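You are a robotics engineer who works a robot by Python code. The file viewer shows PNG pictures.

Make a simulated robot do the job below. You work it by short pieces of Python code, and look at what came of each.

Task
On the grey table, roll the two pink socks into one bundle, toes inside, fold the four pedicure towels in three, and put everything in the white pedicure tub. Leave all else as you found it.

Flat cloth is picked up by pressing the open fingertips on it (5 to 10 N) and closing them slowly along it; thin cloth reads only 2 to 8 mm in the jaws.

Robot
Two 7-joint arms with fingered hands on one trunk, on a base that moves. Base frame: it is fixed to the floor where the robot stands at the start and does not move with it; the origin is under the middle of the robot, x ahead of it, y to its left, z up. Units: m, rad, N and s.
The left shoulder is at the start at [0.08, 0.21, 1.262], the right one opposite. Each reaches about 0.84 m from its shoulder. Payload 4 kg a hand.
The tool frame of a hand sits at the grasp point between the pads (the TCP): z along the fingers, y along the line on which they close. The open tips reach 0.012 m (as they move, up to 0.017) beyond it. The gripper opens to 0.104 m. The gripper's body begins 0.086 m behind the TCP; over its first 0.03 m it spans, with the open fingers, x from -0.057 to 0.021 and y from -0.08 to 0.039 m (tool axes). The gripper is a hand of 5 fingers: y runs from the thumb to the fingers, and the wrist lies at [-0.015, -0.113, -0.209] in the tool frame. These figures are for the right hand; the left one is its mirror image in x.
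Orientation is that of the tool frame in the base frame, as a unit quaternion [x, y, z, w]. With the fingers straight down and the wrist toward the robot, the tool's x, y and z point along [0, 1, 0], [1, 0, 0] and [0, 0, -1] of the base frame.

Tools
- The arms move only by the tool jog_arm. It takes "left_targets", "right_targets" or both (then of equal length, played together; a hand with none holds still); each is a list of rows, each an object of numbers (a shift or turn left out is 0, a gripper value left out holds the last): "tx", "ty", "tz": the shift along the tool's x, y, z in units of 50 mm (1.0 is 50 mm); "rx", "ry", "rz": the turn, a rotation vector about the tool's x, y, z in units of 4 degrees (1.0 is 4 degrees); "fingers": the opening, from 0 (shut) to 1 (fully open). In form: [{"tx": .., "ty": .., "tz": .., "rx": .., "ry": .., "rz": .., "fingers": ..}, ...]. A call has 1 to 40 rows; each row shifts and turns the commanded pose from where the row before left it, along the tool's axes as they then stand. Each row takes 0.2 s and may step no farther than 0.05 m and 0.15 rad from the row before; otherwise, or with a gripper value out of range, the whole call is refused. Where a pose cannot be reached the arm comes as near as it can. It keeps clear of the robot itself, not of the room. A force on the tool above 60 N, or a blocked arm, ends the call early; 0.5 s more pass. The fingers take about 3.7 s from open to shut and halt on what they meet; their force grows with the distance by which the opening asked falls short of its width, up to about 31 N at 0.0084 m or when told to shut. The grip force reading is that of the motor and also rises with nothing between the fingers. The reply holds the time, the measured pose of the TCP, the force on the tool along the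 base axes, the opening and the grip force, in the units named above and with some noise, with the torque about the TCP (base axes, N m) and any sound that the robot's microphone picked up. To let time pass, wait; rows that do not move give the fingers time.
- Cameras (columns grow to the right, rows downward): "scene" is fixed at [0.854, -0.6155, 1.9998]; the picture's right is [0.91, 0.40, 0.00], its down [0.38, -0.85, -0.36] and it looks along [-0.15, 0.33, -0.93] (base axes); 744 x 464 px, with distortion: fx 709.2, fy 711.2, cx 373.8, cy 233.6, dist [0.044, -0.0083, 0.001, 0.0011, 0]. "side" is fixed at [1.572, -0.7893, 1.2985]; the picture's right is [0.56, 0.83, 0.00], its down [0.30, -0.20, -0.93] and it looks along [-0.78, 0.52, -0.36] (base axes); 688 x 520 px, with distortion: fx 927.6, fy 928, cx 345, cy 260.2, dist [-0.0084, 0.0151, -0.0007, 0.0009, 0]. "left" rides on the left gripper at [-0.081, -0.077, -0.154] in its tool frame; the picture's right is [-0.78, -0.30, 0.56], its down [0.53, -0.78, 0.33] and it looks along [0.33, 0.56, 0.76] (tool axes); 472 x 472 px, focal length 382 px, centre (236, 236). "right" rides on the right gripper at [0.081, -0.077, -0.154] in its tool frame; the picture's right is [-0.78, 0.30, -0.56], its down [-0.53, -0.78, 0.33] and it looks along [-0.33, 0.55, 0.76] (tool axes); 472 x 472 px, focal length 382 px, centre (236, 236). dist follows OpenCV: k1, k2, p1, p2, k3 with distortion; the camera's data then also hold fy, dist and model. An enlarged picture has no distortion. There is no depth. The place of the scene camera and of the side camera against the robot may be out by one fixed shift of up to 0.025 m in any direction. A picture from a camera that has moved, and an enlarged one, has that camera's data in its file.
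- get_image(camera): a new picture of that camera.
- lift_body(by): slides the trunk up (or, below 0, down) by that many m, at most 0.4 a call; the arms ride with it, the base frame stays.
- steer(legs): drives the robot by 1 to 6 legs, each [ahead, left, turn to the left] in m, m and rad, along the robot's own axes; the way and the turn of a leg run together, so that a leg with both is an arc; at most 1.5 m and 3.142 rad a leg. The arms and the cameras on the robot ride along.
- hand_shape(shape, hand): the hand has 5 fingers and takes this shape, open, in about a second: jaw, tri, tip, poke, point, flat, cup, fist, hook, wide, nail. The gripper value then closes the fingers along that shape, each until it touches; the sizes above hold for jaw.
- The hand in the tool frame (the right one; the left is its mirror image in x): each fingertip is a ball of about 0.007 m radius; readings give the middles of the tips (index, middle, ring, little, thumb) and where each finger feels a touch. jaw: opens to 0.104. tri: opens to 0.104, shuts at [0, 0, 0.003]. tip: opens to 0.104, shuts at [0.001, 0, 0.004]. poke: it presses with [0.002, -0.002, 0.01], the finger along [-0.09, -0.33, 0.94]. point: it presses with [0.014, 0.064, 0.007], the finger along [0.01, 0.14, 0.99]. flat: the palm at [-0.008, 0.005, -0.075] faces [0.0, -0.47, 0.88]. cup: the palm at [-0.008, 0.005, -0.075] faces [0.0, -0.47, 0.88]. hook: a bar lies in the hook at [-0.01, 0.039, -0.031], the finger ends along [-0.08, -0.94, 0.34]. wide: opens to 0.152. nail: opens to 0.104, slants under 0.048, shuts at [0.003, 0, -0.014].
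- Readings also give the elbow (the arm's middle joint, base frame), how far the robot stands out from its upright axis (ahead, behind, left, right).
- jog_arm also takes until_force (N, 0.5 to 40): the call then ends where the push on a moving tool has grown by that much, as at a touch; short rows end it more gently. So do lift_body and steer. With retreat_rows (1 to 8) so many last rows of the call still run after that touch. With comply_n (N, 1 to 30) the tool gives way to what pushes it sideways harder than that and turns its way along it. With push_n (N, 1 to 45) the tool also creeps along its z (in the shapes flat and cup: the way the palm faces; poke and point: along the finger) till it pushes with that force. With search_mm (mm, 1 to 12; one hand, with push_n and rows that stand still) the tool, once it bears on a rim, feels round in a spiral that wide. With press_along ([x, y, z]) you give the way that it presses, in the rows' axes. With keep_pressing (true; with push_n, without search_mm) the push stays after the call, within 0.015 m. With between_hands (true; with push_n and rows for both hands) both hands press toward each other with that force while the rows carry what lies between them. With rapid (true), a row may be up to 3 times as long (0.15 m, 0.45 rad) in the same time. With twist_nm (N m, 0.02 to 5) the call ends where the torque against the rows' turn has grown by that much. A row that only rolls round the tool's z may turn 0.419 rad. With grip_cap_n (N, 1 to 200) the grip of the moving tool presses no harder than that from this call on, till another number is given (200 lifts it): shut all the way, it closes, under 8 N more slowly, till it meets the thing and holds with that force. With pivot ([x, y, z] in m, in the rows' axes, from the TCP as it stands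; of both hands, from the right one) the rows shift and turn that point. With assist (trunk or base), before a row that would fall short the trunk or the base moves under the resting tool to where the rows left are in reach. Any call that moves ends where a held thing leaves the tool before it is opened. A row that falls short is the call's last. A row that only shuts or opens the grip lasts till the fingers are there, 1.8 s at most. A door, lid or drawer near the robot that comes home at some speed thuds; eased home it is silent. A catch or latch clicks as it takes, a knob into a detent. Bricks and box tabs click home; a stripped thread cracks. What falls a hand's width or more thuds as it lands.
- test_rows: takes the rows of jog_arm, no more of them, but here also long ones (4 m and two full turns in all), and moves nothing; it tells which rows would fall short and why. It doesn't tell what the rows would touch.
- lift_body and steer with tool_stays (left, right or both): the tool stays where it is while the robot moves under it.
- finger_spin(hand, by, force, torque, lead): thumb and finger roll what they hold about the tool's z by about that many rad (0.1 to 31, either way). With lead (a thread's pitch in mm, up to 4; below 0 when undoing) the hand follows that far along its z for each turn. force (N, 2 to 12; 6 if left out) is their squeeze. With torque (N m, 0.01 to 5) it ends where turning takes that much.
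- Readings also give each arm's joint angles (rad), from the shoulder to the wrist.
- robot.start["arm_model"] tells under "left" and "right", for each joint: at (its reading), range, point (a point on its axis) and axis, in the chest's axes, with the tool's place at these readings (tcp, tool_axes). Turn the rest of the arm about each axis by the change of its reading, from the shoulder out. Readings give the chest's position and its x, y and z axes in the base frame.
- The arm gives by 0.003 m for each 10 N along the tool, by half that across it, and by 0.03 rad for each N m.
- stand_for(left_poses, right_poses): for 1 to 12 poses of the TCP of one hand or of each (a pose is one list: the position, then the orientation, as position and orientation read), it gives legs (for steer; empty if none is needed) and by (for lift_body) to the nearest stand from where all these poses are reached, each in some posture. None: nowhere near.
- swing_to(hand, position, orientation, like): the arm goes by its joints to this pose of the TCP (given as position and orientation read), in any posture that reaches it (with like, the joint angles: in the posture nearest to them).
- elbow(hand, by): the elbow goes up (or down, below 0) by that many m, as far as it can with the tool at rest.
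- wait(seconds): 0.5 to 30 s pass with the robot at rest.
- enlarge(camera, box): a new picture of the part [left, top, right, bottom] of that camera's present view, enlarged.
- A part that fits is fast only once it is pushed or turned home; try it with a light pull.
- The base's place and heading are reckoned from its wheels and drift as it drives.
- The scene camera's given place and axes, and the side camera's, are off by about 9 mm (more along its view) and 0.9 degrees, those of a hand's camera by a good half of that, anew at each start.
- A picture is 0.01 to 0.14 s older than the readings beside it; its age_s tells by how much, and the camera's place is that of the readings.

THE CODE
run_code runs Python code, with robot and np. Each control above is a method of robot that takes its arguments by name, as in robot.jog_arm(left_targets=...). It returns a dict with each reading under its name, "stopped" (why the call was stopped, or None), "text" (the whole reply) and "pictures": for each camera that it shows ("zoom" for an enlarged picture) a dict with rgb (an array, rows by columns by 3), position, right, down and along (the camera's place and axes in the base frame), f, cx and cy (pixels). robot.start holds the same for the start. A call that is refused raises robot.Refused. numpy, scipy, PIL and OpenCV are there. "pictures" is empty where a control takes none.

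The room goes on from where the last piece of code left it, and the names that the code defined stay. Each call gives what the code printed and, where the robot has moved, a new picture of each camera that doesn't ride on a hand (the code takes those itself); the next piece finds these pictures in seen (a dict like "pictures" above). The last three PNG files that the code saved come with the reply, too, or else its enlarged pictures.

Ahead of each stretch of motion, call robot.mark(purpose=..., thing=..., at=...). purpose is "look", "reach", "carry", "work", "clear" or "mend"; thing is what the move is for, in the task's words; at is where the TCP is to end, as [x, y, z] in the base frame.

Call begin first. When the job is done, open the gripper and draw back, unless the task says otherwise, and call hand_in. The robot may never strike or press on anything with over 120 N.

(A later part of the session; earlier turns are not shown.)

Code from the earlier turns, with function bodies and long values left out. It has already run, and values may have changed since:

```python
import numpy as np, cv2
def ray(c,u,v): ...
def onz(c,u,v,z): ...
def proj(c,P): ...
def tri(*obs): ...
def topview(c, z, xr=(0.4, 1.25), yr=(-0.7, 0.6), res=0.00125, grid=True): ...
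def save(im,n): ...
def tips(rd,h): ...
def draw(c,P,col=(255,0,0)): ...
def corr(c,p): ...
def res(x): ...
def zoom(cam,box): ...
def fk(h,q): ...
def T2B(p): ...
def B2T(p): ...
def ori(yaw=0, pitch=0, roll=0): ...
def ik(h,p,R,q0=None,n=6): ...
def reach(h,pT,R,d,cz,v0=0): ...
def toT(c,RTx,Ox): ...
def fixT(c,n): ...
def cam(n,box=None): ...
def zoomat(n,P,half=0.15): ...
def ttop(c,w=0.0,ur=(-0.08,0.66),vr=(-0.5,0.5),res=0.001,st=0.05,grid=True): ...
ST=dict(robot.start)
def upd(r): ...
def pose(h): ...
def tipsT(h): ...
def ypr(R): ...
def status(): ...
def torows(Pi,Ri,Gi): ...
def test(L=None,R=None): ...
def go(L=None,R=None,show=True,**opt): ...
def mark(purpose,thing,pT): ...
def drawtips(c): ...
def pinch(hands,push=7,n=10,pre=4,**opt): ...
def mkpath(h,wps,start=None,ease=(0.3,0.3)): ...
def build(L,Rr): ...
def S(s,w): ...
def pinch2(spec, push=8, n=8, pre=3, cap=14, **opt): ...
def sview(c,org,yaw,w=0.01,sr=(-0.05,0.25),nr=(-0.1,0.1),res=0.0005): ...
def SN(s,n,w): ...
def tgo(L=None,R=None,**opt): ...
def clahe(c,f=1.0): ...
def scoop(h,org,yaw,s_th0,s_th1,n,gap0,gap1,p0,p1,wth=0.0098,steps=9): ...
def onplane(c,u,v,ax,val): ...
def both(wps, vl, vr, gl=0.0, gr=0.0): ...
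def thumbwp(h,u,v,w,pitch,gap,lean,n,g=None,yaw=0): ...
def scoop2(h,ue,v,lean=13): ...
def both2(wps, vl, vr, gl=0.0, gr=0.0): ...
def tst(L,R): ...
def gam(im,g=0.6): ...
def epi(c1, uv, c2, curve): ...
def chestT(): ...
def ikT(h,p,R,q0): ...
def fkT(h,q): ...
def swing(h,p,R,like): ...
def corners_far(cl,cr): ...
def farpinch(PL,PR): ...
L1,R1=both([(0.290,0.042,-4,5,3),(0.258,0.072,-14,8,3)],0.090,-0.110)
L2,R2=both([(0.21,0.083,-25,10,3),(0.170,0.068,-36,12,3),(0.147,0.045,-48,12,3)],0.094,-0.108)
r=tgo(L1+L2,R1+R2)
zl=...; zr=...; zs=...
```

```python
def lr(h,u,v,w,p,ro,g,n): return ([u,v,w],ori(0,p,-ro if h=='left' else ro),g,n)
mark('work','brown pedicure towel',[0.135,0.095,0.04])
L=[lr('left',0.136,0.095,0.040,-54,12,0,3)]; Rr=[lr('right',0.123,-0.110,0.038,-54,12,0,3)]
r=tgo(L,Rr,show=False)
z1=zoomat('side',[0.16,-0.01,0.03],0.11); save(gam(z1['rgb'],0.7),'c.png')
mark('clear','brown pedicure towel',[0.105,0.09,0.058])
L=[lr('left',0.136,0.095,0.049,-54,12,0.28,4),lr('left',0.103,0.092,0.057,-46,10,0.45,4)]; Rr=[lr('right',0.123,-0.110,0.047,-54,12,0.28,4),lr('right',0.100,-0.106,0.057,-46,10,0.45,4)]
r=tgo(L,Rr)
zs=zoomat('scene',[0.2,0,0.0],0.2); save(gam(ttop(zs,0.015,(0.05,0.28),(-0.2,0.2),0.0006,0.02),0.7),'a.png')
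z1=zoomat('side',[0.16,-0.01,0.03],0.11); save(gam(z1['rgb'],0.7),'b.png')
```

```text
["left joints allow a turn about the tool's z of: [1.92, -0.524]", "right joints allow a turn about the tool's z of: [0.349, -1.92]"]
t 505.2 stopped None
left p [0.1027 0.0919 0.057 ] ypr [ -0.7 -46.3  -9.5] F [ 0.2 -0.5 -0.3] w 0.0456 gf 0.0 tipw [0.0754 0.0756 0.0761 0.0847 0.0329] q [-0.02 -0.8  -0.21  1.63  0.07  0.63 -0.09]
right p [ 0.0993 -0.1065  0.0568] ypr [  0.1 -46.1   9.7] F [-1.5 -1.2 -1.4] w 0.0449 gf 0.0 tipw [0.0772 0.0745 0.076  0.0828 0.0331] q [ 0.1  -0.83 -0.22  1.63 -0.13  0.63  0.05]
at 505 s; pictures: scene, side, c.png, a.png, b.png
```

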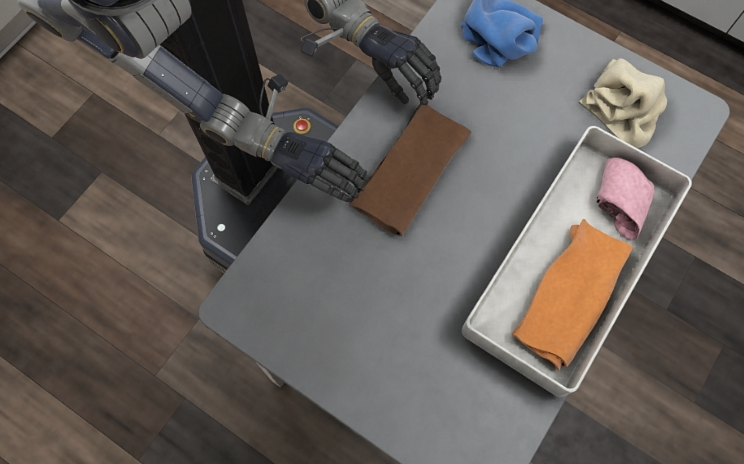

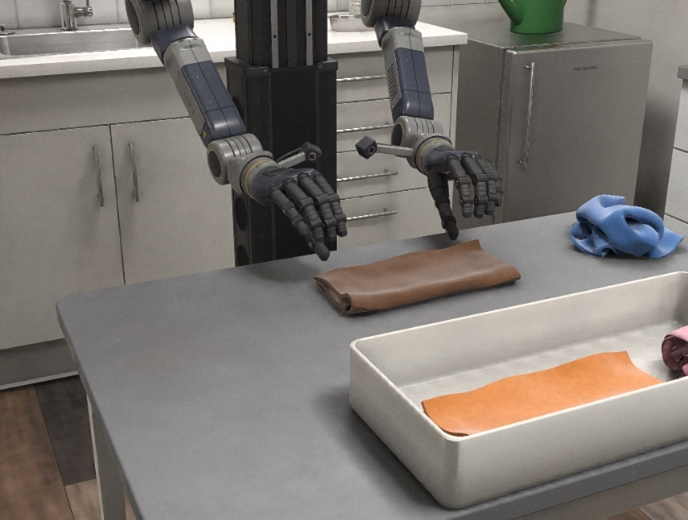

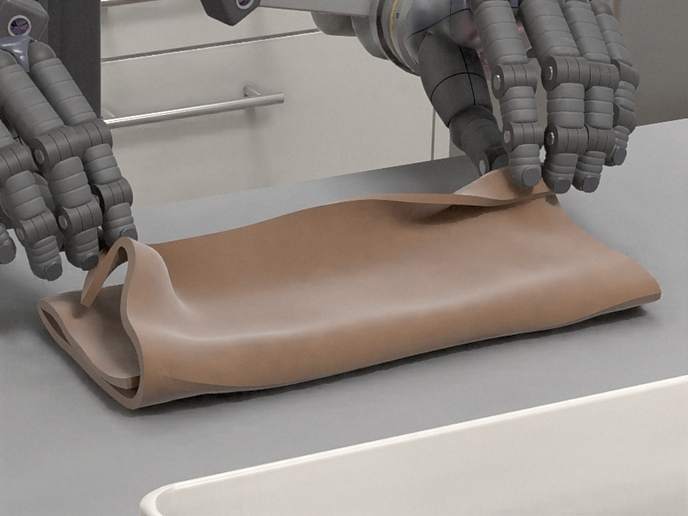

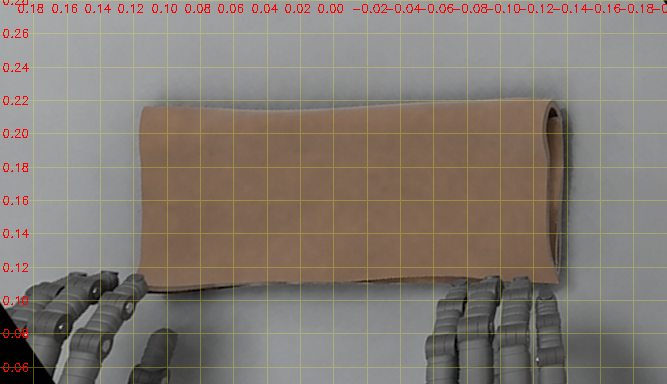

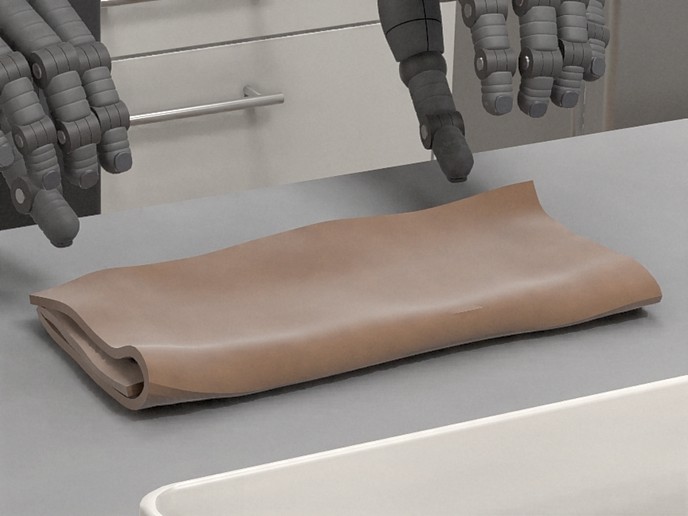

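```python
WL=scoop2('left',0.109,0.065); WR=scoop2('right',0.113,-0.090)
mark('reach','brown pedicure towel',WL[-1][0])
r=tgo(WL,WR,grip_cap_n=14)
for h in('left','right'): print(ST[h+'_fingertips'])
z1=zoomat('side',[0.15,-0.06,0.03],0.08); save(gam(z1['rgb'],0.7),'b.png')
zl=cam('left',[130,210,350,430]); zr=cam('right',[122,210,342,430]); save(gam(np.hstack([zl['rgb'],zr['rgb']]),0.5),'c.png')
```

```text
['left_mean force: [0.19, -0.8, 0.41]', 'right_mean force: [-2.97, 0.68, -0.33]', "left joints allow a turn about the tool's z of: [1.745, -0.524]", "right joints allow a turn about the tool's z of: [0.349, -1.745]"]
t 509.5 stopped None
left p [0.1389 0.0658 0.0215] ypr [  0.4 -41.8 -13. ] F [ 0.4 -0.7  0.4] w 0.0099 gf 13.9 tipw [0.0284 0.0248 0.0224 0.0283 0.0179] q [-0.   -0.64 -0.27  1.52  0.15  0.5  -0.11]
right p [ 0.1425 -0.0902  0.0222] ypr [ -0.1 -41.5  13.1] F [-3.4  0.3 -0.2] w 0.0122 gf 13.9 tipw [0.0295 0.0269 0.0221 0.0299 0.0203] q [ 0.09 -0.65 -0.26  1.53 -0.1   0.48  0.09]
[[-0.0064, 0.0128, 0.0037], [0.011, 0.0112, 0.0032], [0.0282, 0.0083, -0.0002], [0.0438, 0.0081, -0.0121], [-0.0024, -0.0062, -0.0002]]
[[0.0049, 0.0138, 0.0036], [-0.0112, 0.0141, 0.0037], [-0.0285, 0.0085, 0.0012], [-0.0419, 0.0096, -0.0116], [0.002, -0.0037, -0.0003]]
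at 509 s; pictures: scene, side, b.png, c.png
```

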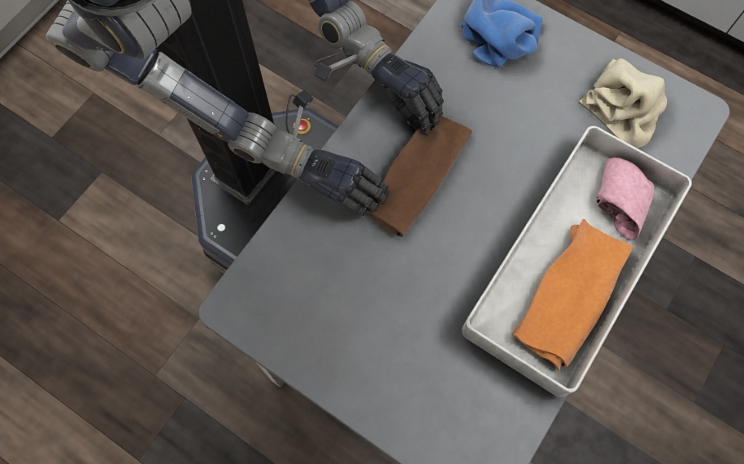

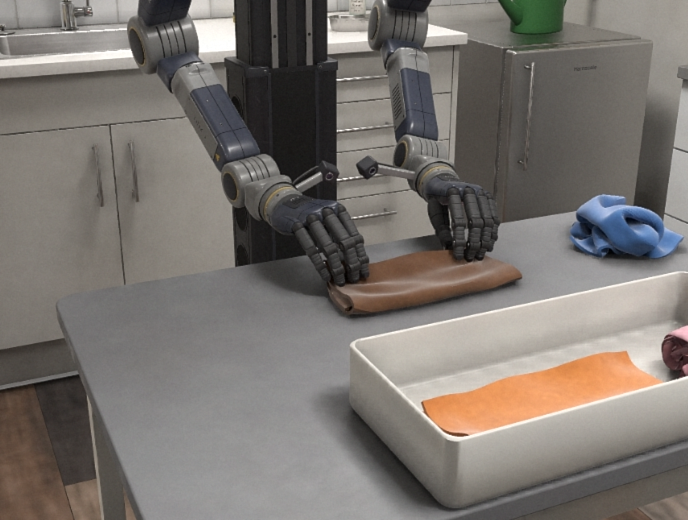

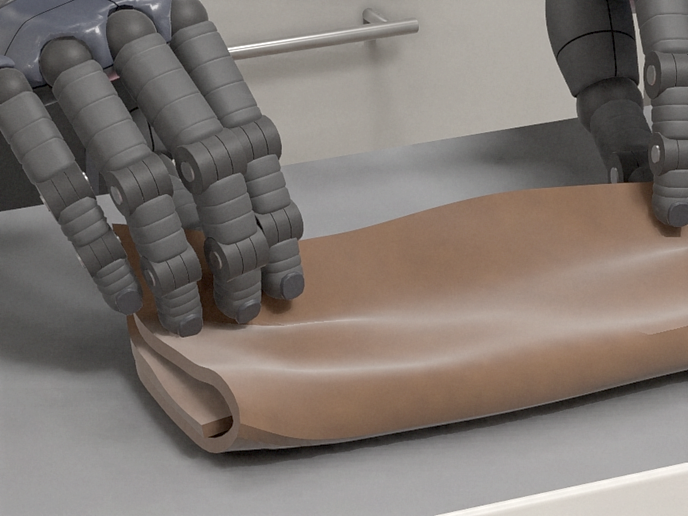

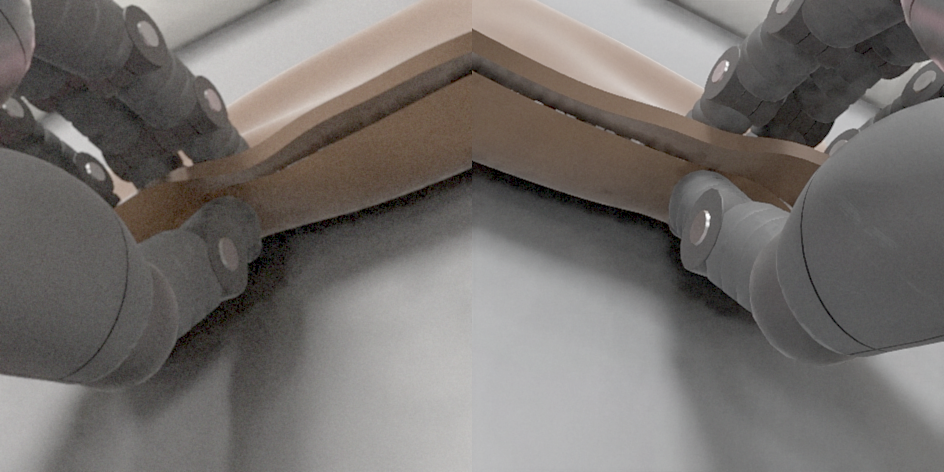

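```python
zs=zoomat('scene',[0.48,-0.04,0.05],0.2); save(ttop(zs,0.022,(0.36,0.62),(-0.26,0.2),0.0007,0.02),'c.png')
mark('carry','brown pedicure towel',[0.485,0.02,0.05])
r=tgo(*both2([(0.146,0,0.065,-26,13,4),(0.175,-0.002,0.125,-12,13,4),(0.28,-0.018,0.175,-12,13,4),(0.43,-0.04,0.18,-20,13,5),(0.53,-0.046,0.145,-27,13,5)],0.0655,-0.0902))
if r:
    z1=zoomat('side',[0.5,-0.05,0.07],0.13); save(gam(z1['rgb'],0.8),'b.png')
    zs=zoomat('scene',[0.48,-0.04,0.05],0.2); save(ttop(zs,0.06,(0.36,0.62),(-0.26,0.2),0.0007,0.02),'a.png')
```

```text
["left joints allow a turn about the tool's z of: [0.349, -1.396]", "right joints allow a turn about the tool's z of: [1.92, -0.175]"]
t 515.5 stopped None
left p [0.5302 0.0204 0.1452] ypr [ -0.  -27.1 -13.2] F [ 0.2 -1.   0.4] w 0.0058 gf 13.8 tipw [0.1484 0.1448 0.142  0.1496 0.142 ] q [ 0.04  0.73 -0.61  0.92 -0.1  -0.48  0.78]
right p [ 0.5288 -0.137   0.1469] ypr [  0.  -27.2  13. ] F [-3.6 -1.3 -1.3] w 0.0088 gf 13.8 tipw [0.151  0.1469 0.1443 0.1534 0.1438] q [ 0.18  0.65 -0.43  1.01  0.29 -0.47  0.18]
at 516 s; pictures: scene, side, c.png, b.png, a.png
```

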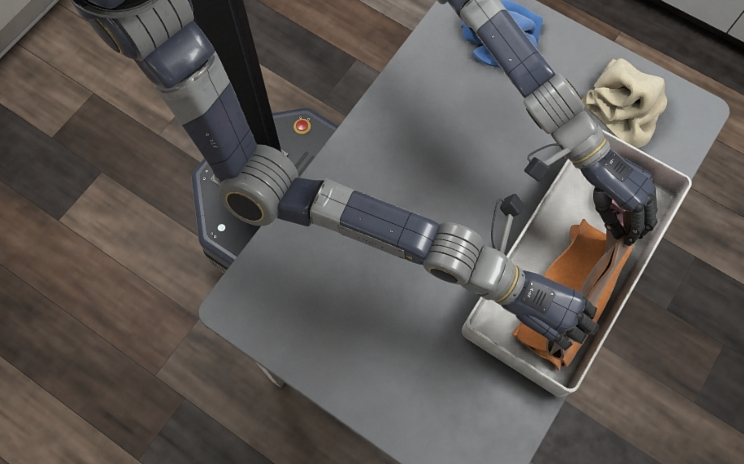

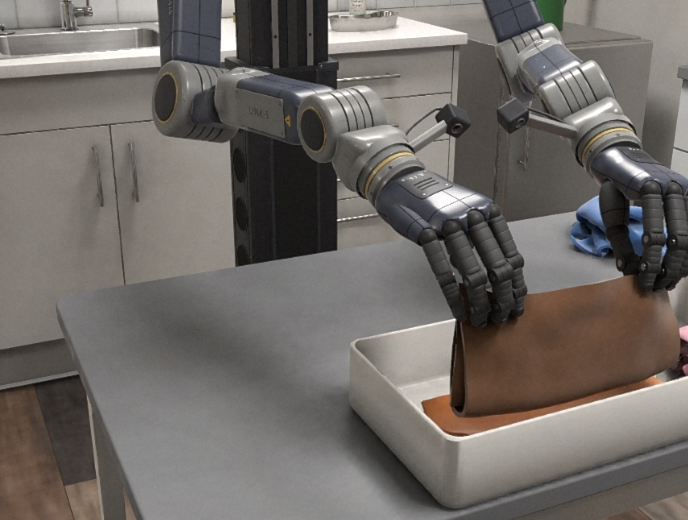

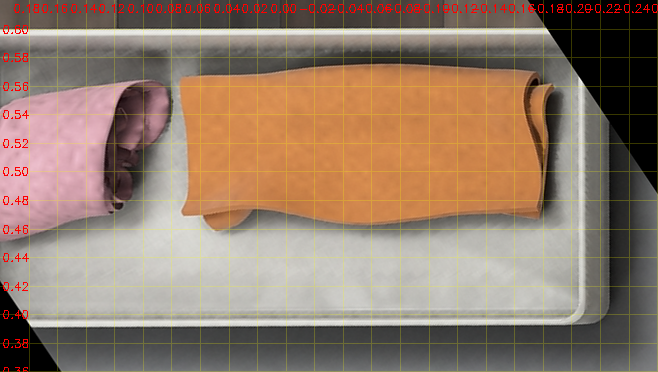

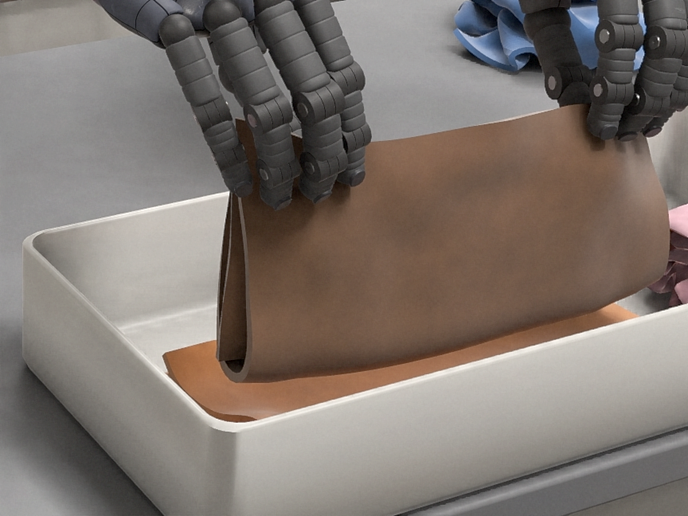

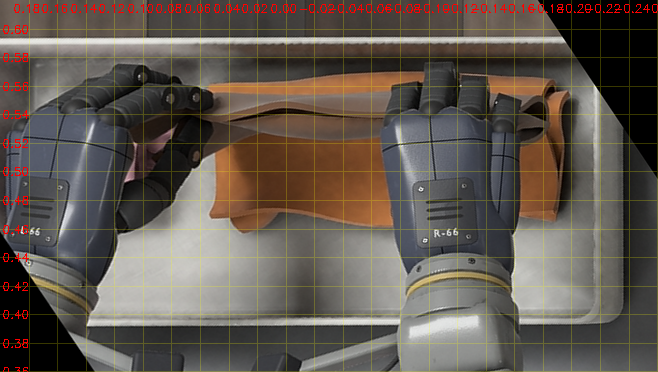

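```python
r=tgo(*both2([(0.545,-0.046,0.122,-28,13,3),(0.544,-0.046,0.104,-28,13,2),(0.516,-0.046,0.085,-27,13,4),(0.484,-0.046,0.051,-26,13,5)],0.0655,-0.0902))
if r:
    z1=zoomat('side',[0.5,-0.05,0.06],0.13); save(gam(z1['rgb'],0.8),'b.png')
    zs=zoomat('scene',[0.48,-0.04,0.05],0.2); save(gam(ttop(zs,0.04,(0.36,0.62),(-0.26,0.2),0.0007,0.02),0.8),'a.png')
```

```text
["left joints allow a turn about the tool's z of: [1.396, -1.571]", "right joints allow a turn about the tool's z of: [1.92, 0.0]"]
t 519.2 stopped None
left p [0.484  0.0191 0.0512] ypr [  0.2 -26.  -13.1] F [0.6 0.6 1.7] w 0.0054 gf 13.6 tipw [0.0543 0.0495 0.0468 0.0557 0.0481] q [-0.05  0.55 -0.46  0.85 -0.41 -0.3   0.95]
right p [ 0.4839 -0.1357  0.0511] ypr [  0. -26.  13.] F [-1.9 -1.1 -0.4] w 0.0088 gf 14.1 tipw [0.0549 0.0508 0.0487 0.0574 0.0481] q [ 0.2   0.49 -0.46  0.93  0.33 -0.26  0.1 ]
at 519 s; pictures: scene, side, b.png, a.png
```

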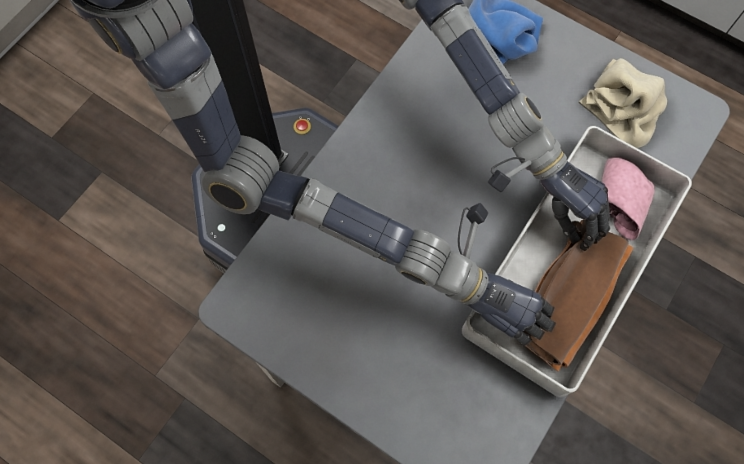

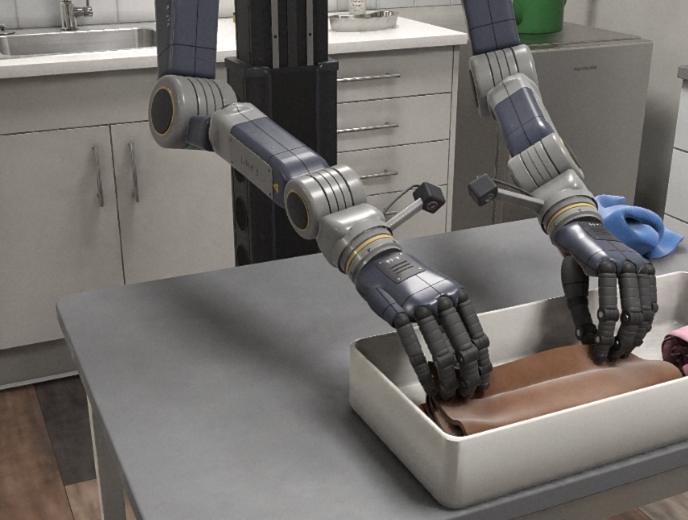

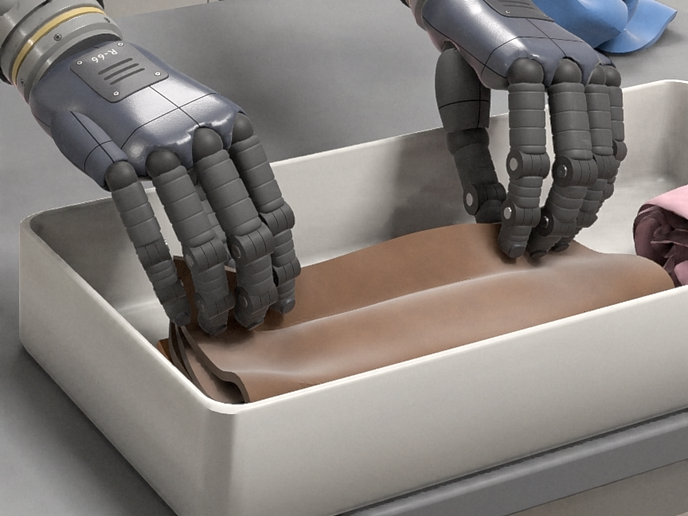

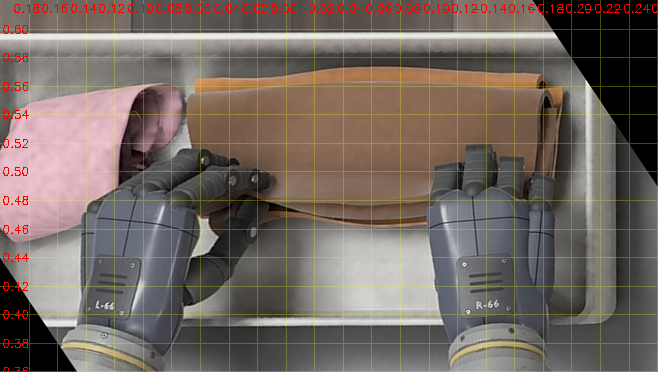

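```python
mark('clear','brown pedicure towel',[0.44,0.03,0.15])
L1,R1=both2([(0.482,-0.046,0.057,-26,13,5)],0.0655,-0.0902,0.42,0.42)
L2,R2=both2([(0.470,-0.046,0.078,-25,13,3),(0.45,-0.046,0.14,-20,13,3)],0.0655,-0.0902,0.5,0.5)
r=tgo(L1+L2,R1+R2)
if r:
    zc=zoomat('scene',[0.41,0.32,0.03],0.10); save(zc['rgb'],'c.png')
    save(ttop(zc,0.01,(0.30,0.54),(0.19,0.47),0.0004,0.02),'a.png')
    z1=zoomat('side',[0.5,-0.05,0.06],0.13); save(gam(z1['rgb'],0.8),'b.png')
```

```text
["left joints allow a turn about the tool's z of: [2.094, -2.094]", "right joints allow a turn about the tool's z of: [2.443, -2.094]"]
t 521.9 stopped None
left p [0.4492 0.0194 0.1397] ypr [ -0.2 -19.8 -12.9] F [ 0.7 -0.5  0.2] w 0.0517 gf 0.2 tipw [0.1488 0.1447 0.1452 0.154  0.1249] q [ 0.1   0.54 -0.62  1.28 -0.05 -0.76  0.66]
right p [ 0.4502 -0.1358  0.1398] ypr [ -0.4 -20.2  13.1] F [-3.5 -1.4 -0.6] w 0.0513 gf 0.2 tipw [0.1485 0.1453 0.1461 0.1535 0.1253] q [ 0.24  0.45 -0.44  1.35  0.21 -0.73  0.22]
at 522 s; pictures: scene, side, c.png, a.png, b.png
```

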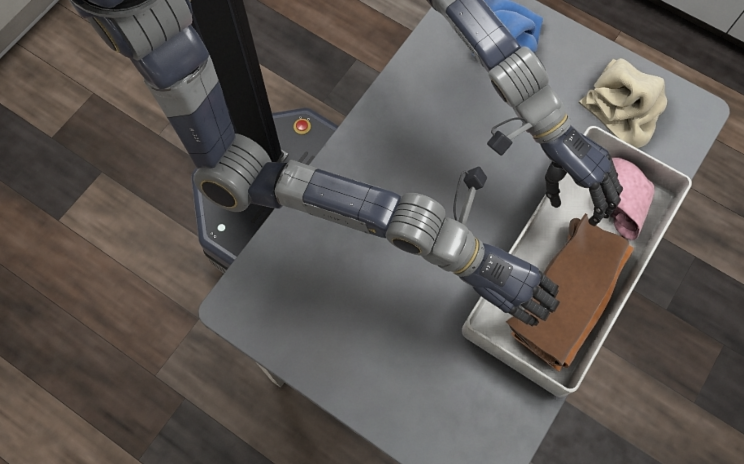

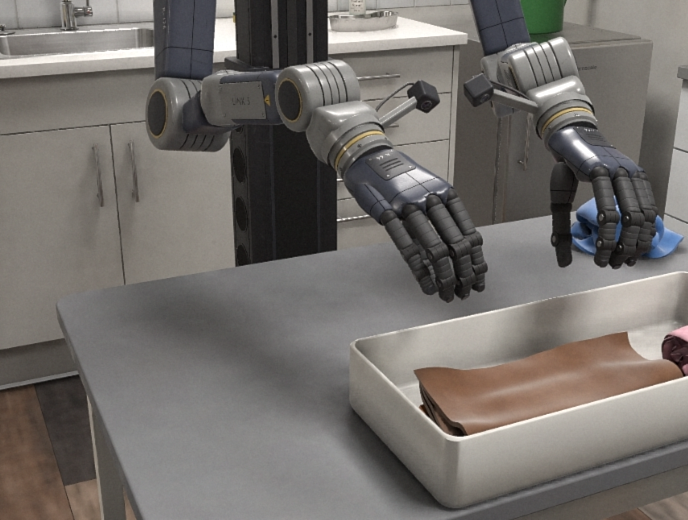

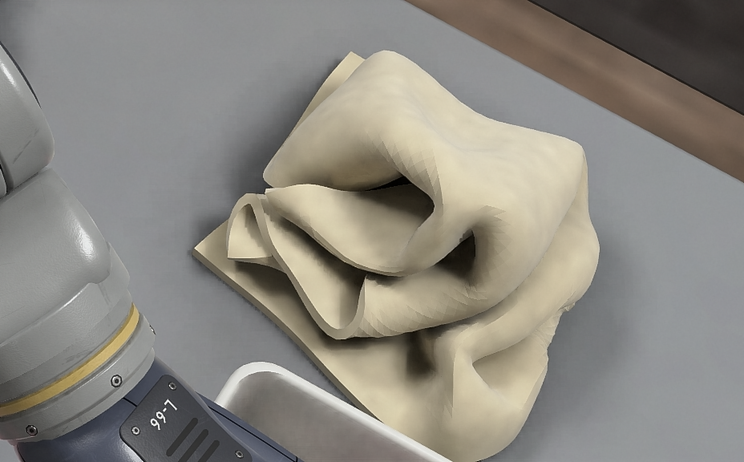

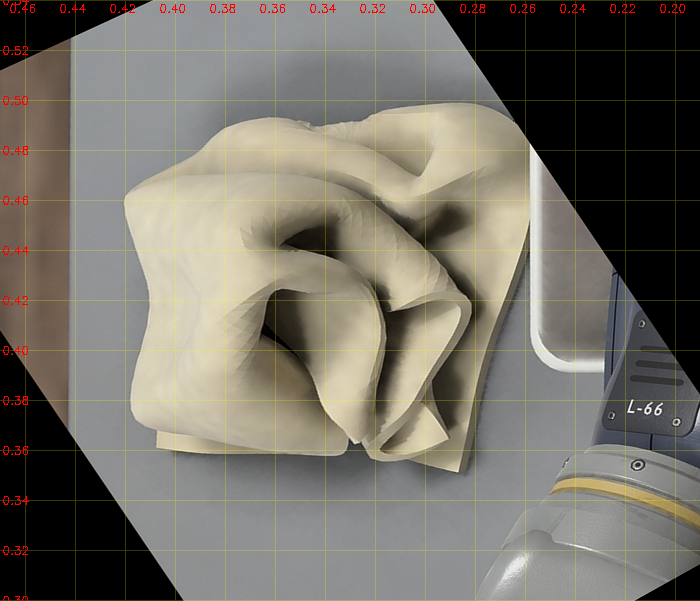

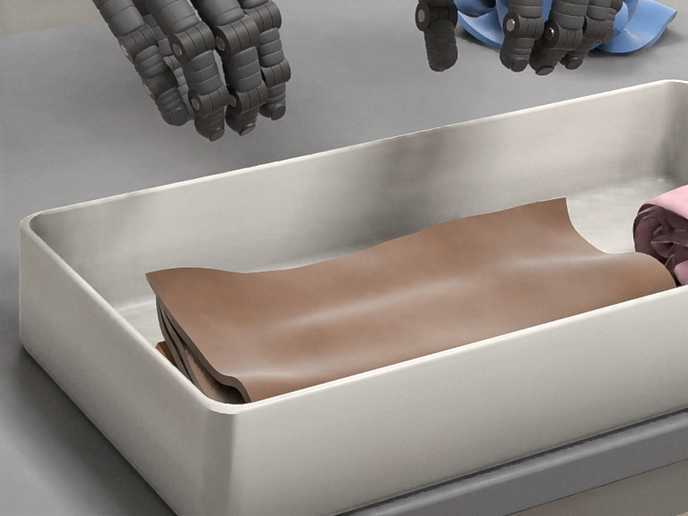

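```python
mark('reach','cream pedicure towel',[0.35,0.275,0.03])
r=tgo([([0.38,0.13,0.16],ori(8,-18,-8),0.5,5),([0.305,0.245,0.115],ori(22,-20,-2),0.5,7)],None)
if r:
    zl=cam('left'); save(zl['rgb'],'b.png')
```

```text
["left joints allow a turn about the tool's z of: [4.538, -3.491]"]
t 524.8 stopped None
left p [0.3054 0.2453 0.1154] ypr [ 22.2 -20.2  -2.3] F [-0.7 -2.4  1.2] w 0.0517 gf 0.0 tipw [0.1237 0.1225 0.126  0.1377 0.1003] q [ 0.46 -0.08 -0.44  1.83 -0.4  -0.82  0.48]
right p [ 0.4504 -0.1364  0.1402] ypr [ -0.3 -20.3  13.2] F [-3.3 -1.7 -0.9] w 0.0513 gf 0.0 tipw [0.149  0.1458 0.1465 0.1539 0.1257] q [ 0.24  0.45 -0.44  1.35  0.22 -0.73  0.22]
at 525 s; pictures: scene, side, b.png
```

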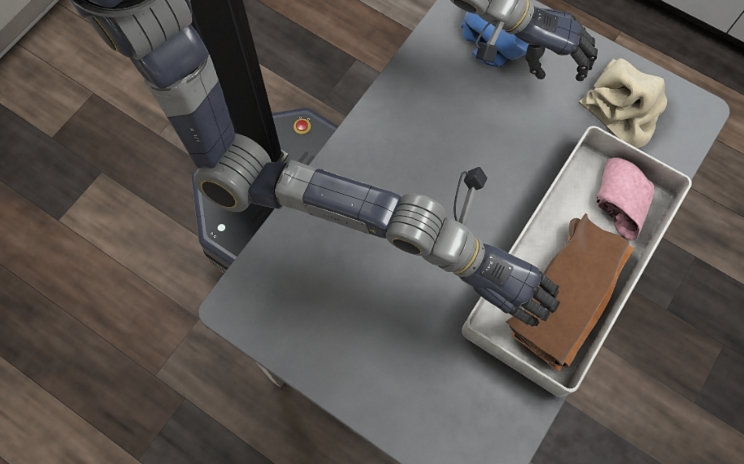

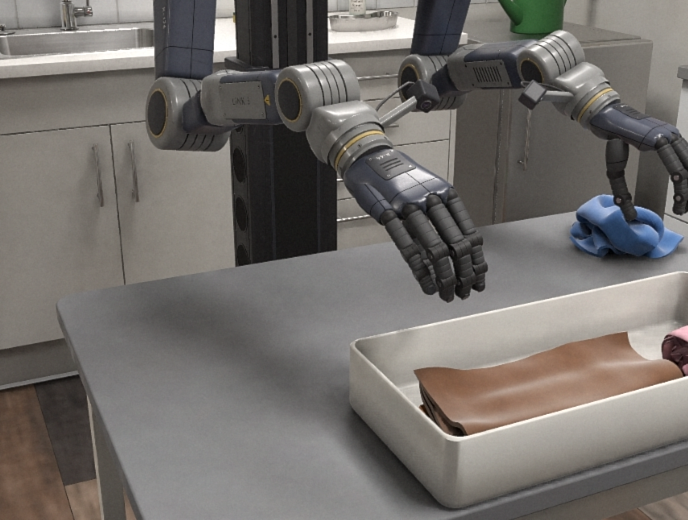

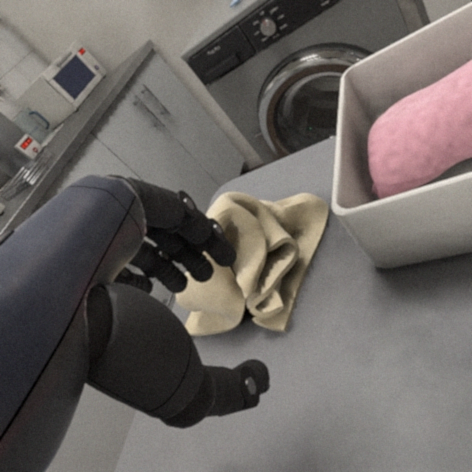

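```python
zl=cam('left',[200,215,330,345]); save(cv2.resize(zl['rgb'],None,fx=1.4,fy=1.4,interpolation=cv2.INTER_CUBIC),'b.png')
zc=zoomat('scene',[0.385,0.30,0.03],0.06); save(zc['rgb'],'c.png')
```

```text
at 525 s; pictures: b.png, c.png
```

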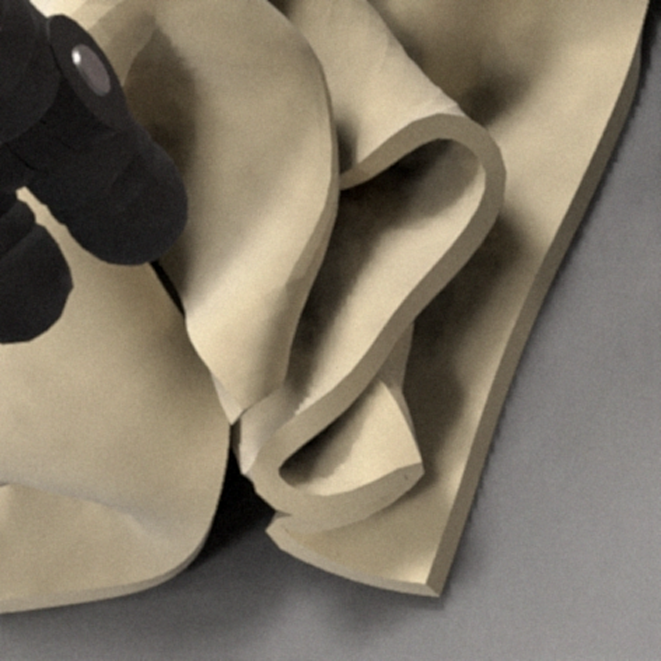

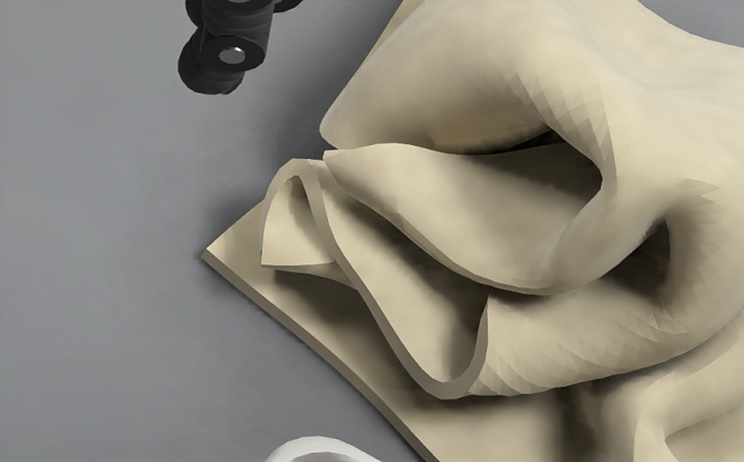

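```python
for nm,a,b_ in[('G',(432,590),(205,253)),('H',(420,468),(263,263)),('V',(262,470),(297,166)),('mid',(400,330),(362,285)),('loop',(492,165),(445,392)),('loopend',(342,182),(490,298)),('Hlow',(383,382),(335,265)),('spike',(236,420),(327,153)),('nearfold',(270,528),(258,205))]:
    p,e=tri((zl,a[0]/1.4,a[1]/1.4),(zc,*b_)); print(nm,p.round(3),e)
```

```text
G [0.352 0.288 0.01 ] [0.0019, 0.0019]
H [0.365 0.285 0.023] [0.0018, 0.0018]
V [0.36  0.303 0.037] [0.0017, 0.0017]
mid [0.389 0.289 0.028] [0.0017, 0.0017]
loop [0.419 0.276 0.027] [0.0025, 0.0025]
loopend [0.416 0.299 0.036] [0.0027, 0.0027]
Hlow [0.38  0.292 0.026] [0.0018, 0.0018]
spike [0.365 0.304 0.045] [0.0012, 0.0012]
nearfold [0.356 0.302 0.027] [0.0068, 0.0068]
at 525 s; pictures: none, as the robot has not moved
```

```python
w=thumbwp('left',0.345,0.250,0.026,-40,0.040,0,8,yaw=55); print(w[0])
r=tgo([w],None)
if r:
    print(tipsT('left').round(3))
    zl=cam('left',[150,190,370,410]); save(cv2.resize(zl['rgb'],None,fx=1.4,fy=1.4,interpolation=cv2.INTER_CUBIC),'b.png')
    zc=zoomat('scene',[0.375,0.29,0.03],0.06); save(zc['rgb'],'c.png')
```

```text
[0.3558 0.2655 0.0458]
["left joints allow a turn about the tool's z of: [0.873, -1.396]"]
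t 526.8 stopped None
left p [0.3559 0.265  0.0459] ypr [ 54.6 -40.1   0.3] F [-1.  -2.9  0.5] w 0.0391 gf 0.1 tipw [0.0592 0.0611 0.0637 0.0747 0.0262] q [ 0.17  0.32 -0.72  1.02 -1.18 -1.37  1.83]
right p [ 0.4506 -0.1366  0.14  ] ypr [ -0.3 -20.3  13.2] F [-4.4 -2.1 -1. ] w 0.0513 gf 0.0 tipw [0.1488 0.1456 0.1463 0.1537 0.1255] q [ 0.24  0.45 -0.44  1.35  0.22 -0.73  0.22]
[[0.374 0.281 0.059]
 [0.361 0.29  0.061]
 [0.345 0.299 0.064]
 [0.332 0.301 0.075]
 [0.345 0.25  0.026]]
at 527 s; pictures: scene, side, b.png, c.png
```

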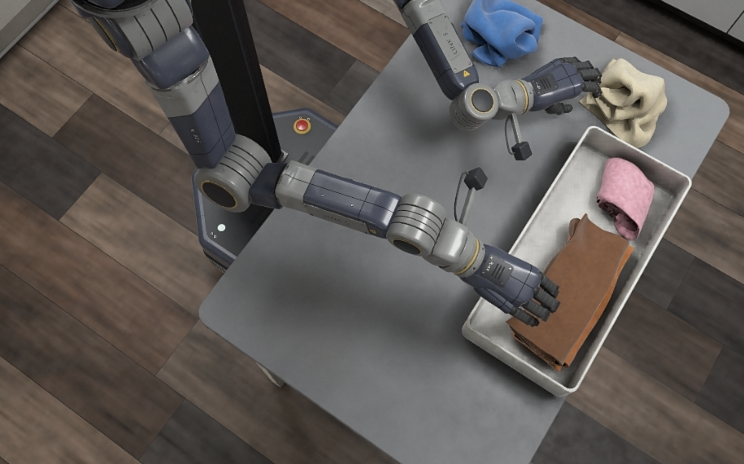

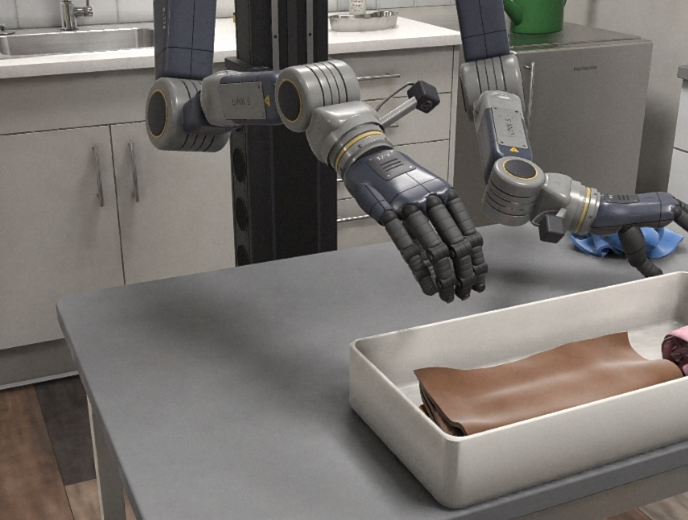

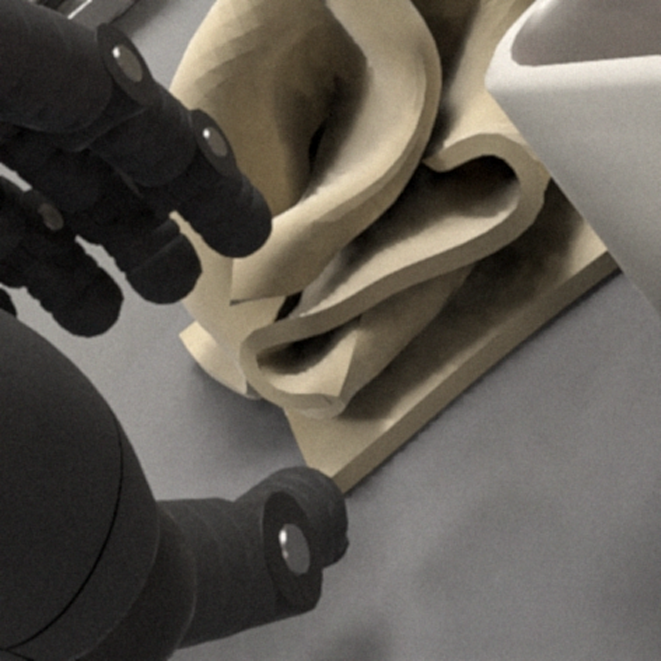

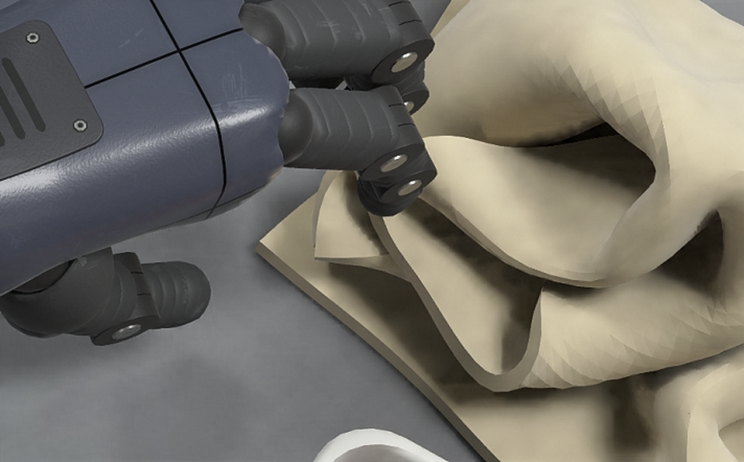

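```python
W=[thumbwp('left',0.349,0.260,0.0116,-30,0.046,0,4,yaw=55),thumbwp('left',0.359,0.275,0.0110,-34,0.029,0,4,yaw=55),thumbwp('left',0.367,0.287,0.0112,-42,0.015,0,4,yaw=55),thumbwp('left',0.369,0.290,0.0115,-44,0.010,0,3,g=0.,yaw=55),thumbwp('left',0.369,0.290,0.0115,-44,0.010,0,2,g=0.,yaw=55)]
r=tgo(W,None,grip_cap_n=14)
if r:
    print(ST['left_fingertips'])
    zl=cam('left',[150,210,350,410]); save(cv2.resize(zl['rgb'],None,fx=1.3,fy=1.3,interpolation=cv2.INTER_CUBIC),'b.png')
```

```text
['left_mean force: [-2.32, -3.19, 0.52]', 'right_mean force: [-3.08, -1.0, -1.05]', "left joints allow a turn about the tool's z of: [0.873, -1.047]"]
t 530.7 stopped None
left p [0.3723 0.2957 0.0225] ypr [ 55.1 -43.8  -0.2] F [-1.7 -3.5  0.6] w 0.0088 gf 13.8 tipw [0.028  0.0293 0.0276 0.037  0.0247] q [ 0.17  0.38 -0.72  0.81 -1.24 -1.31  2.  ]
right p [ 0.4504 -0.1364  0.1401] ypr [ -0.3 -20.3  13.2] F [-3.  -1.5 -1. ] w 0.0513 gf 0.1 tipw [0.1489 0.1457 0.1464 0.1538 0.1256] q [ 0.24  0.45 -0.44  1.35  0.22 -0.73  0.22]
[[-0.0057, 0.01, 0.002], [0.0107, 0.0112, 0.0012], [0.0281, 0.0077, 0.0002], [0.0419, 0.0086, -0.012], [0.0002, 0.0007, -0.0024]]
at 531 s; pictures: scene, side, b.png
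```

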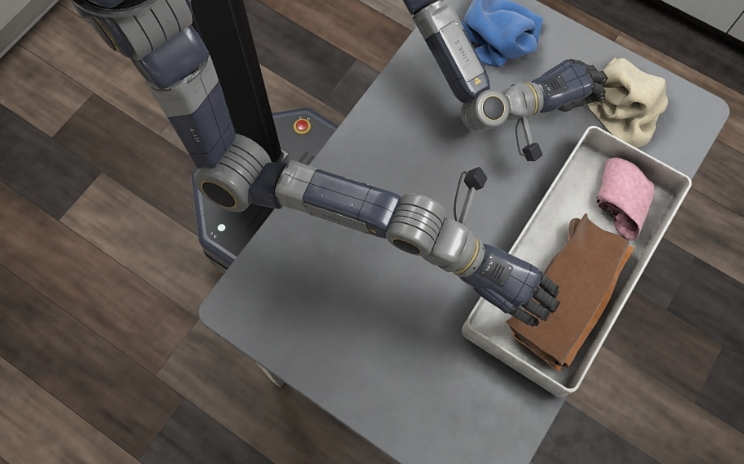

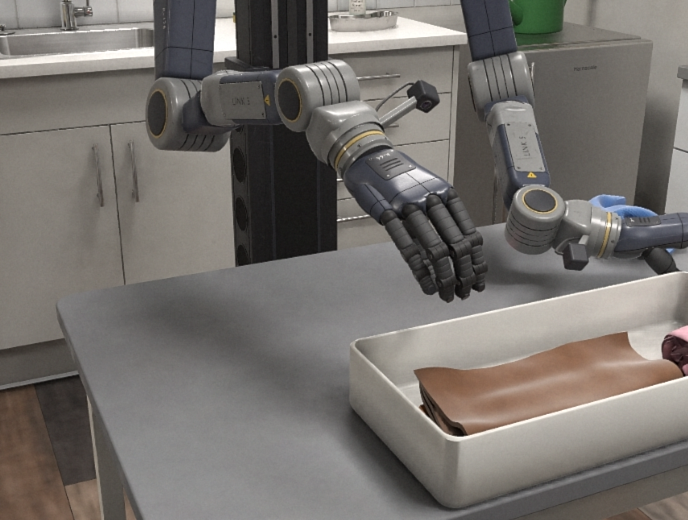

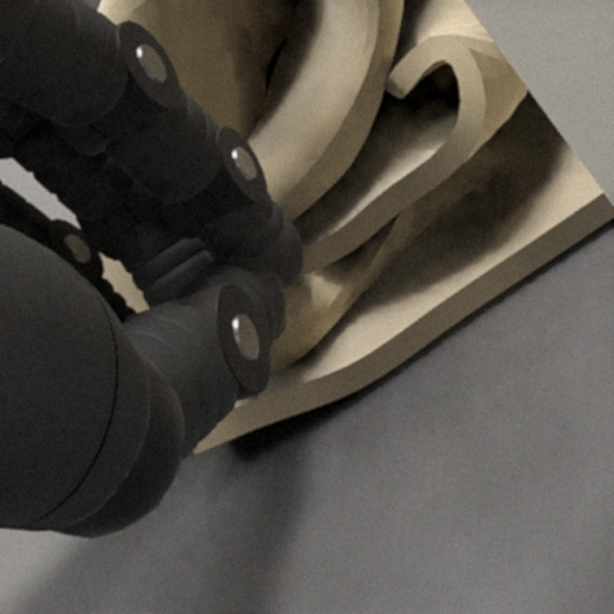

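```python
zc=zoomat('scene',[0.385,0.31,0.03],0.08); save(zc['rgb'],'c.png')
for uv in[(196,452),(370,372),(600,200)]:
    print([onz(zl,uv[0]/1.3,uv[1]/1.3,w).round(3) for w in(0.005,0.01,0.015,0.02)])
print(tipsT('left').round(3))
```

```text
[array([0.35 , 0.314, 0.005]), array([0.349, 0.301, 0.01 ]), array([0.349, 0.288, 0.015]), array([0.349, 0.275, 0.02 ])]
[array([0.377, 0.288, 0.005]), array([0.375, 0.276, 0.01 ]), array([0.373, 0.265, 0.015]), array([0.371, 0.254, 0.02 ])]
[array([0.42 , 0.274, 0.005]), array([0.415, 0.264, 0.01 ]), array([0.41 , 0.253, 0.015]), array([0.405, 0.243, 0.02 ])]
[[0.382 0.3   0.028]
 [0.369 0.309 0.029]
 [0.353 0.317 0.028]
 [0.337 0.318 0.037]
 [0.371 0.295 0.025]]
at 531 s; pictures: c.png
```

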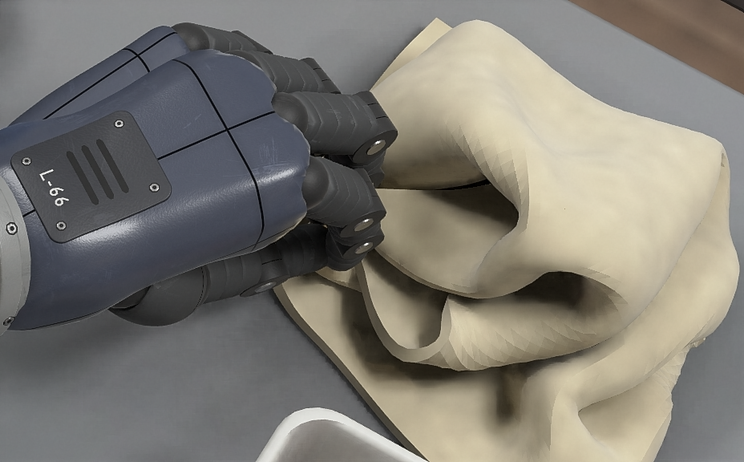

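```python
mark('mend','cream pedicure towel',[0.395,0.305,0.028])
w0=thumbwp('left',0.362,0.272,0.050,-30,0.03,0,5,yaw=60); w1=thumbwp('left',0.384,0.266,0.052,-10,0.068,0,6,yaw=70); w2=thumbwp('left',0.384,0.267,0.0195,-7,0.068,0,4,yaw=70)
r=tgo([w0,w1,w2],None)
if r:
    print(tipsT('left').round(3))
    zl=cam('left',[110,180,370,440]); save(cv2.resize(zl['rgb'],None,fx=1.3,fy=1.3,interpolation=cv2.INTER_CUBIC),'b.png')
```

```text
["left joints allow a turn about the tool's z of: [2.618, -0.698]"]
t 534.2 stopped None
left p [0.3981 0.3054 0.0292] ypr [70.  -7.5  0.2] F [ 0.7 -0.9  6.8] w 0.0687 gf 0.0 tipw [0.0313 0.0306 0.0344 0.0481 0.0209] q [ 0.14  0.63 -0.39  0.85 -0.55 -1.35  1.52]
right p [ 0.4501 -0.1365  0.1402] ypr [ -0.3 -20.3  13.2] F [-3.  -1.6 -0.9] w 0.0513 gf 0.1 tipw [0.149  0.1458 0.1465 0.1539 0.1257] q [ 0.24  0.45 -0.44  1.35  0.22 -0.73  0.22]
[[0.418 0.343 0.031]
 [0.402 0.348 0.031]
 [0.386 0.354 0.034]
 [0.371 0.358 0.048]
 [0.383 0.267 0.021]]
at 534 s; pictures: scene, side, b.png
```

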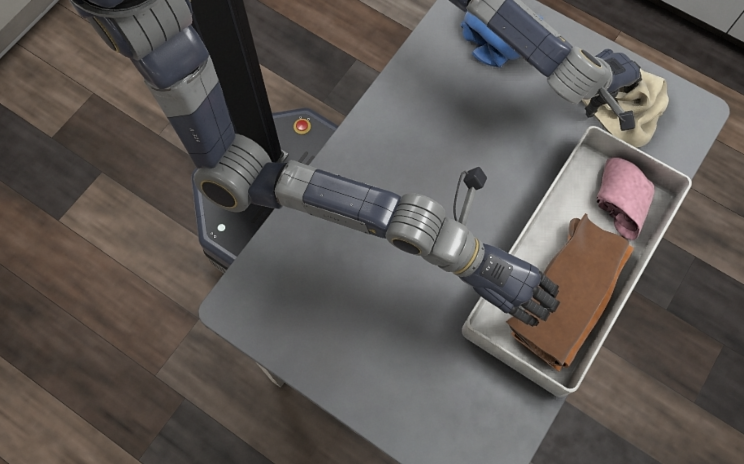

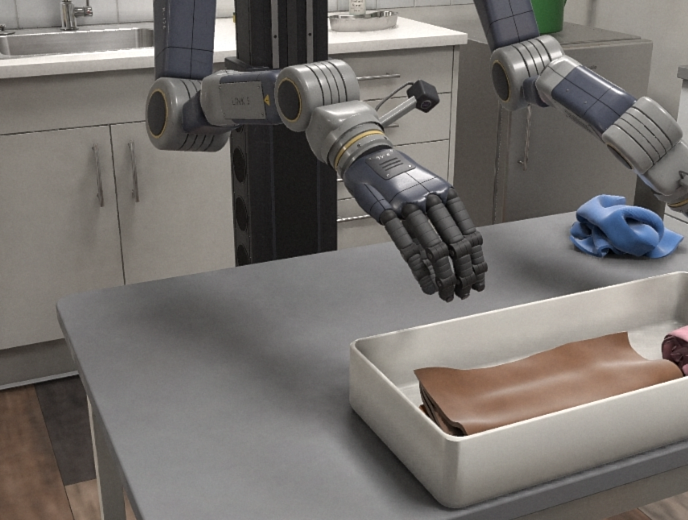

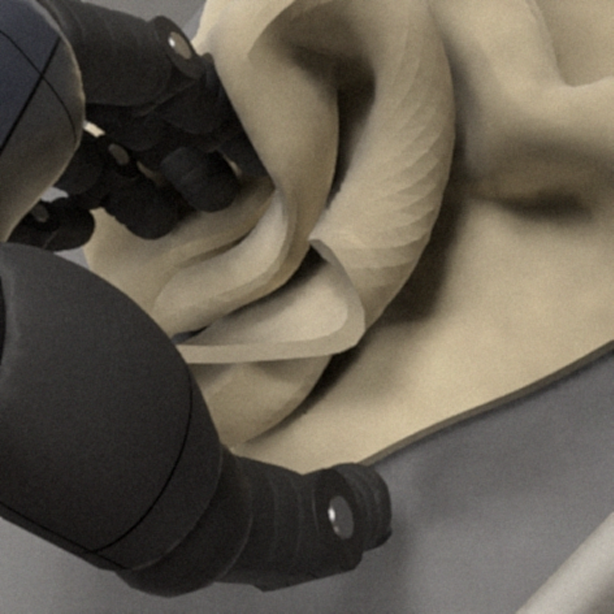

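```python
dd=np.array([np.cos(np.radians(70)),np.sin(np.radians(70)),0])
r=pinch2({'left':(0.012*dd+[0,0,-0.002],ori(70,-10,0))},push=0,n=12,pre=0,cap=16)
print(ST['left_fingertips'])
zl=cam('left',[130,200,350,420]); save(cv2.resize(zl['rgb'],None,fx=1.2,fy=1.2,interpolation=cv2.INTER_CUBIC),'b.png')
```

```text
['left_mean force: [-1.32, 0.01, 8.25]', 'right_mean force: [-3.14, -1.0, -1.06]']
t 537.5 stopped None
left p [0.4035 0.316  0.0288] ypr [ 69.9 -10.2  -0.1] F [-1.2 -1.1  7.8] w 0.0095 gf 16.0 tipw [0.028  0.0269 0.0308 0.042  0.0248] q [ 0.15  0.64 -0.41  0.82 -0.6  -1.32  1.55]
right p [ 0.45   -0.1371  0.1404] ypr [ -0.4 -20.4  13.1] F [-2.8 -1.4 -1.1] w 0.0513 gf 0.0 tipw [0.1492 0.146  0.1468 0.1542 0.1259] q [ 0.24  0.45 -0.44  1.35  0.22 -0.73  0.22]
[[-0.0057, 0.0124, 0.003], [0.0122, 0.0103, 0.0037], [0.0278, 0.0064, -0.001], [0.0433, 0.0081, -0.0121], [0.0002, -0.0089, 0.0024]]
at 537 s; pictures: scene, side, b.png
```

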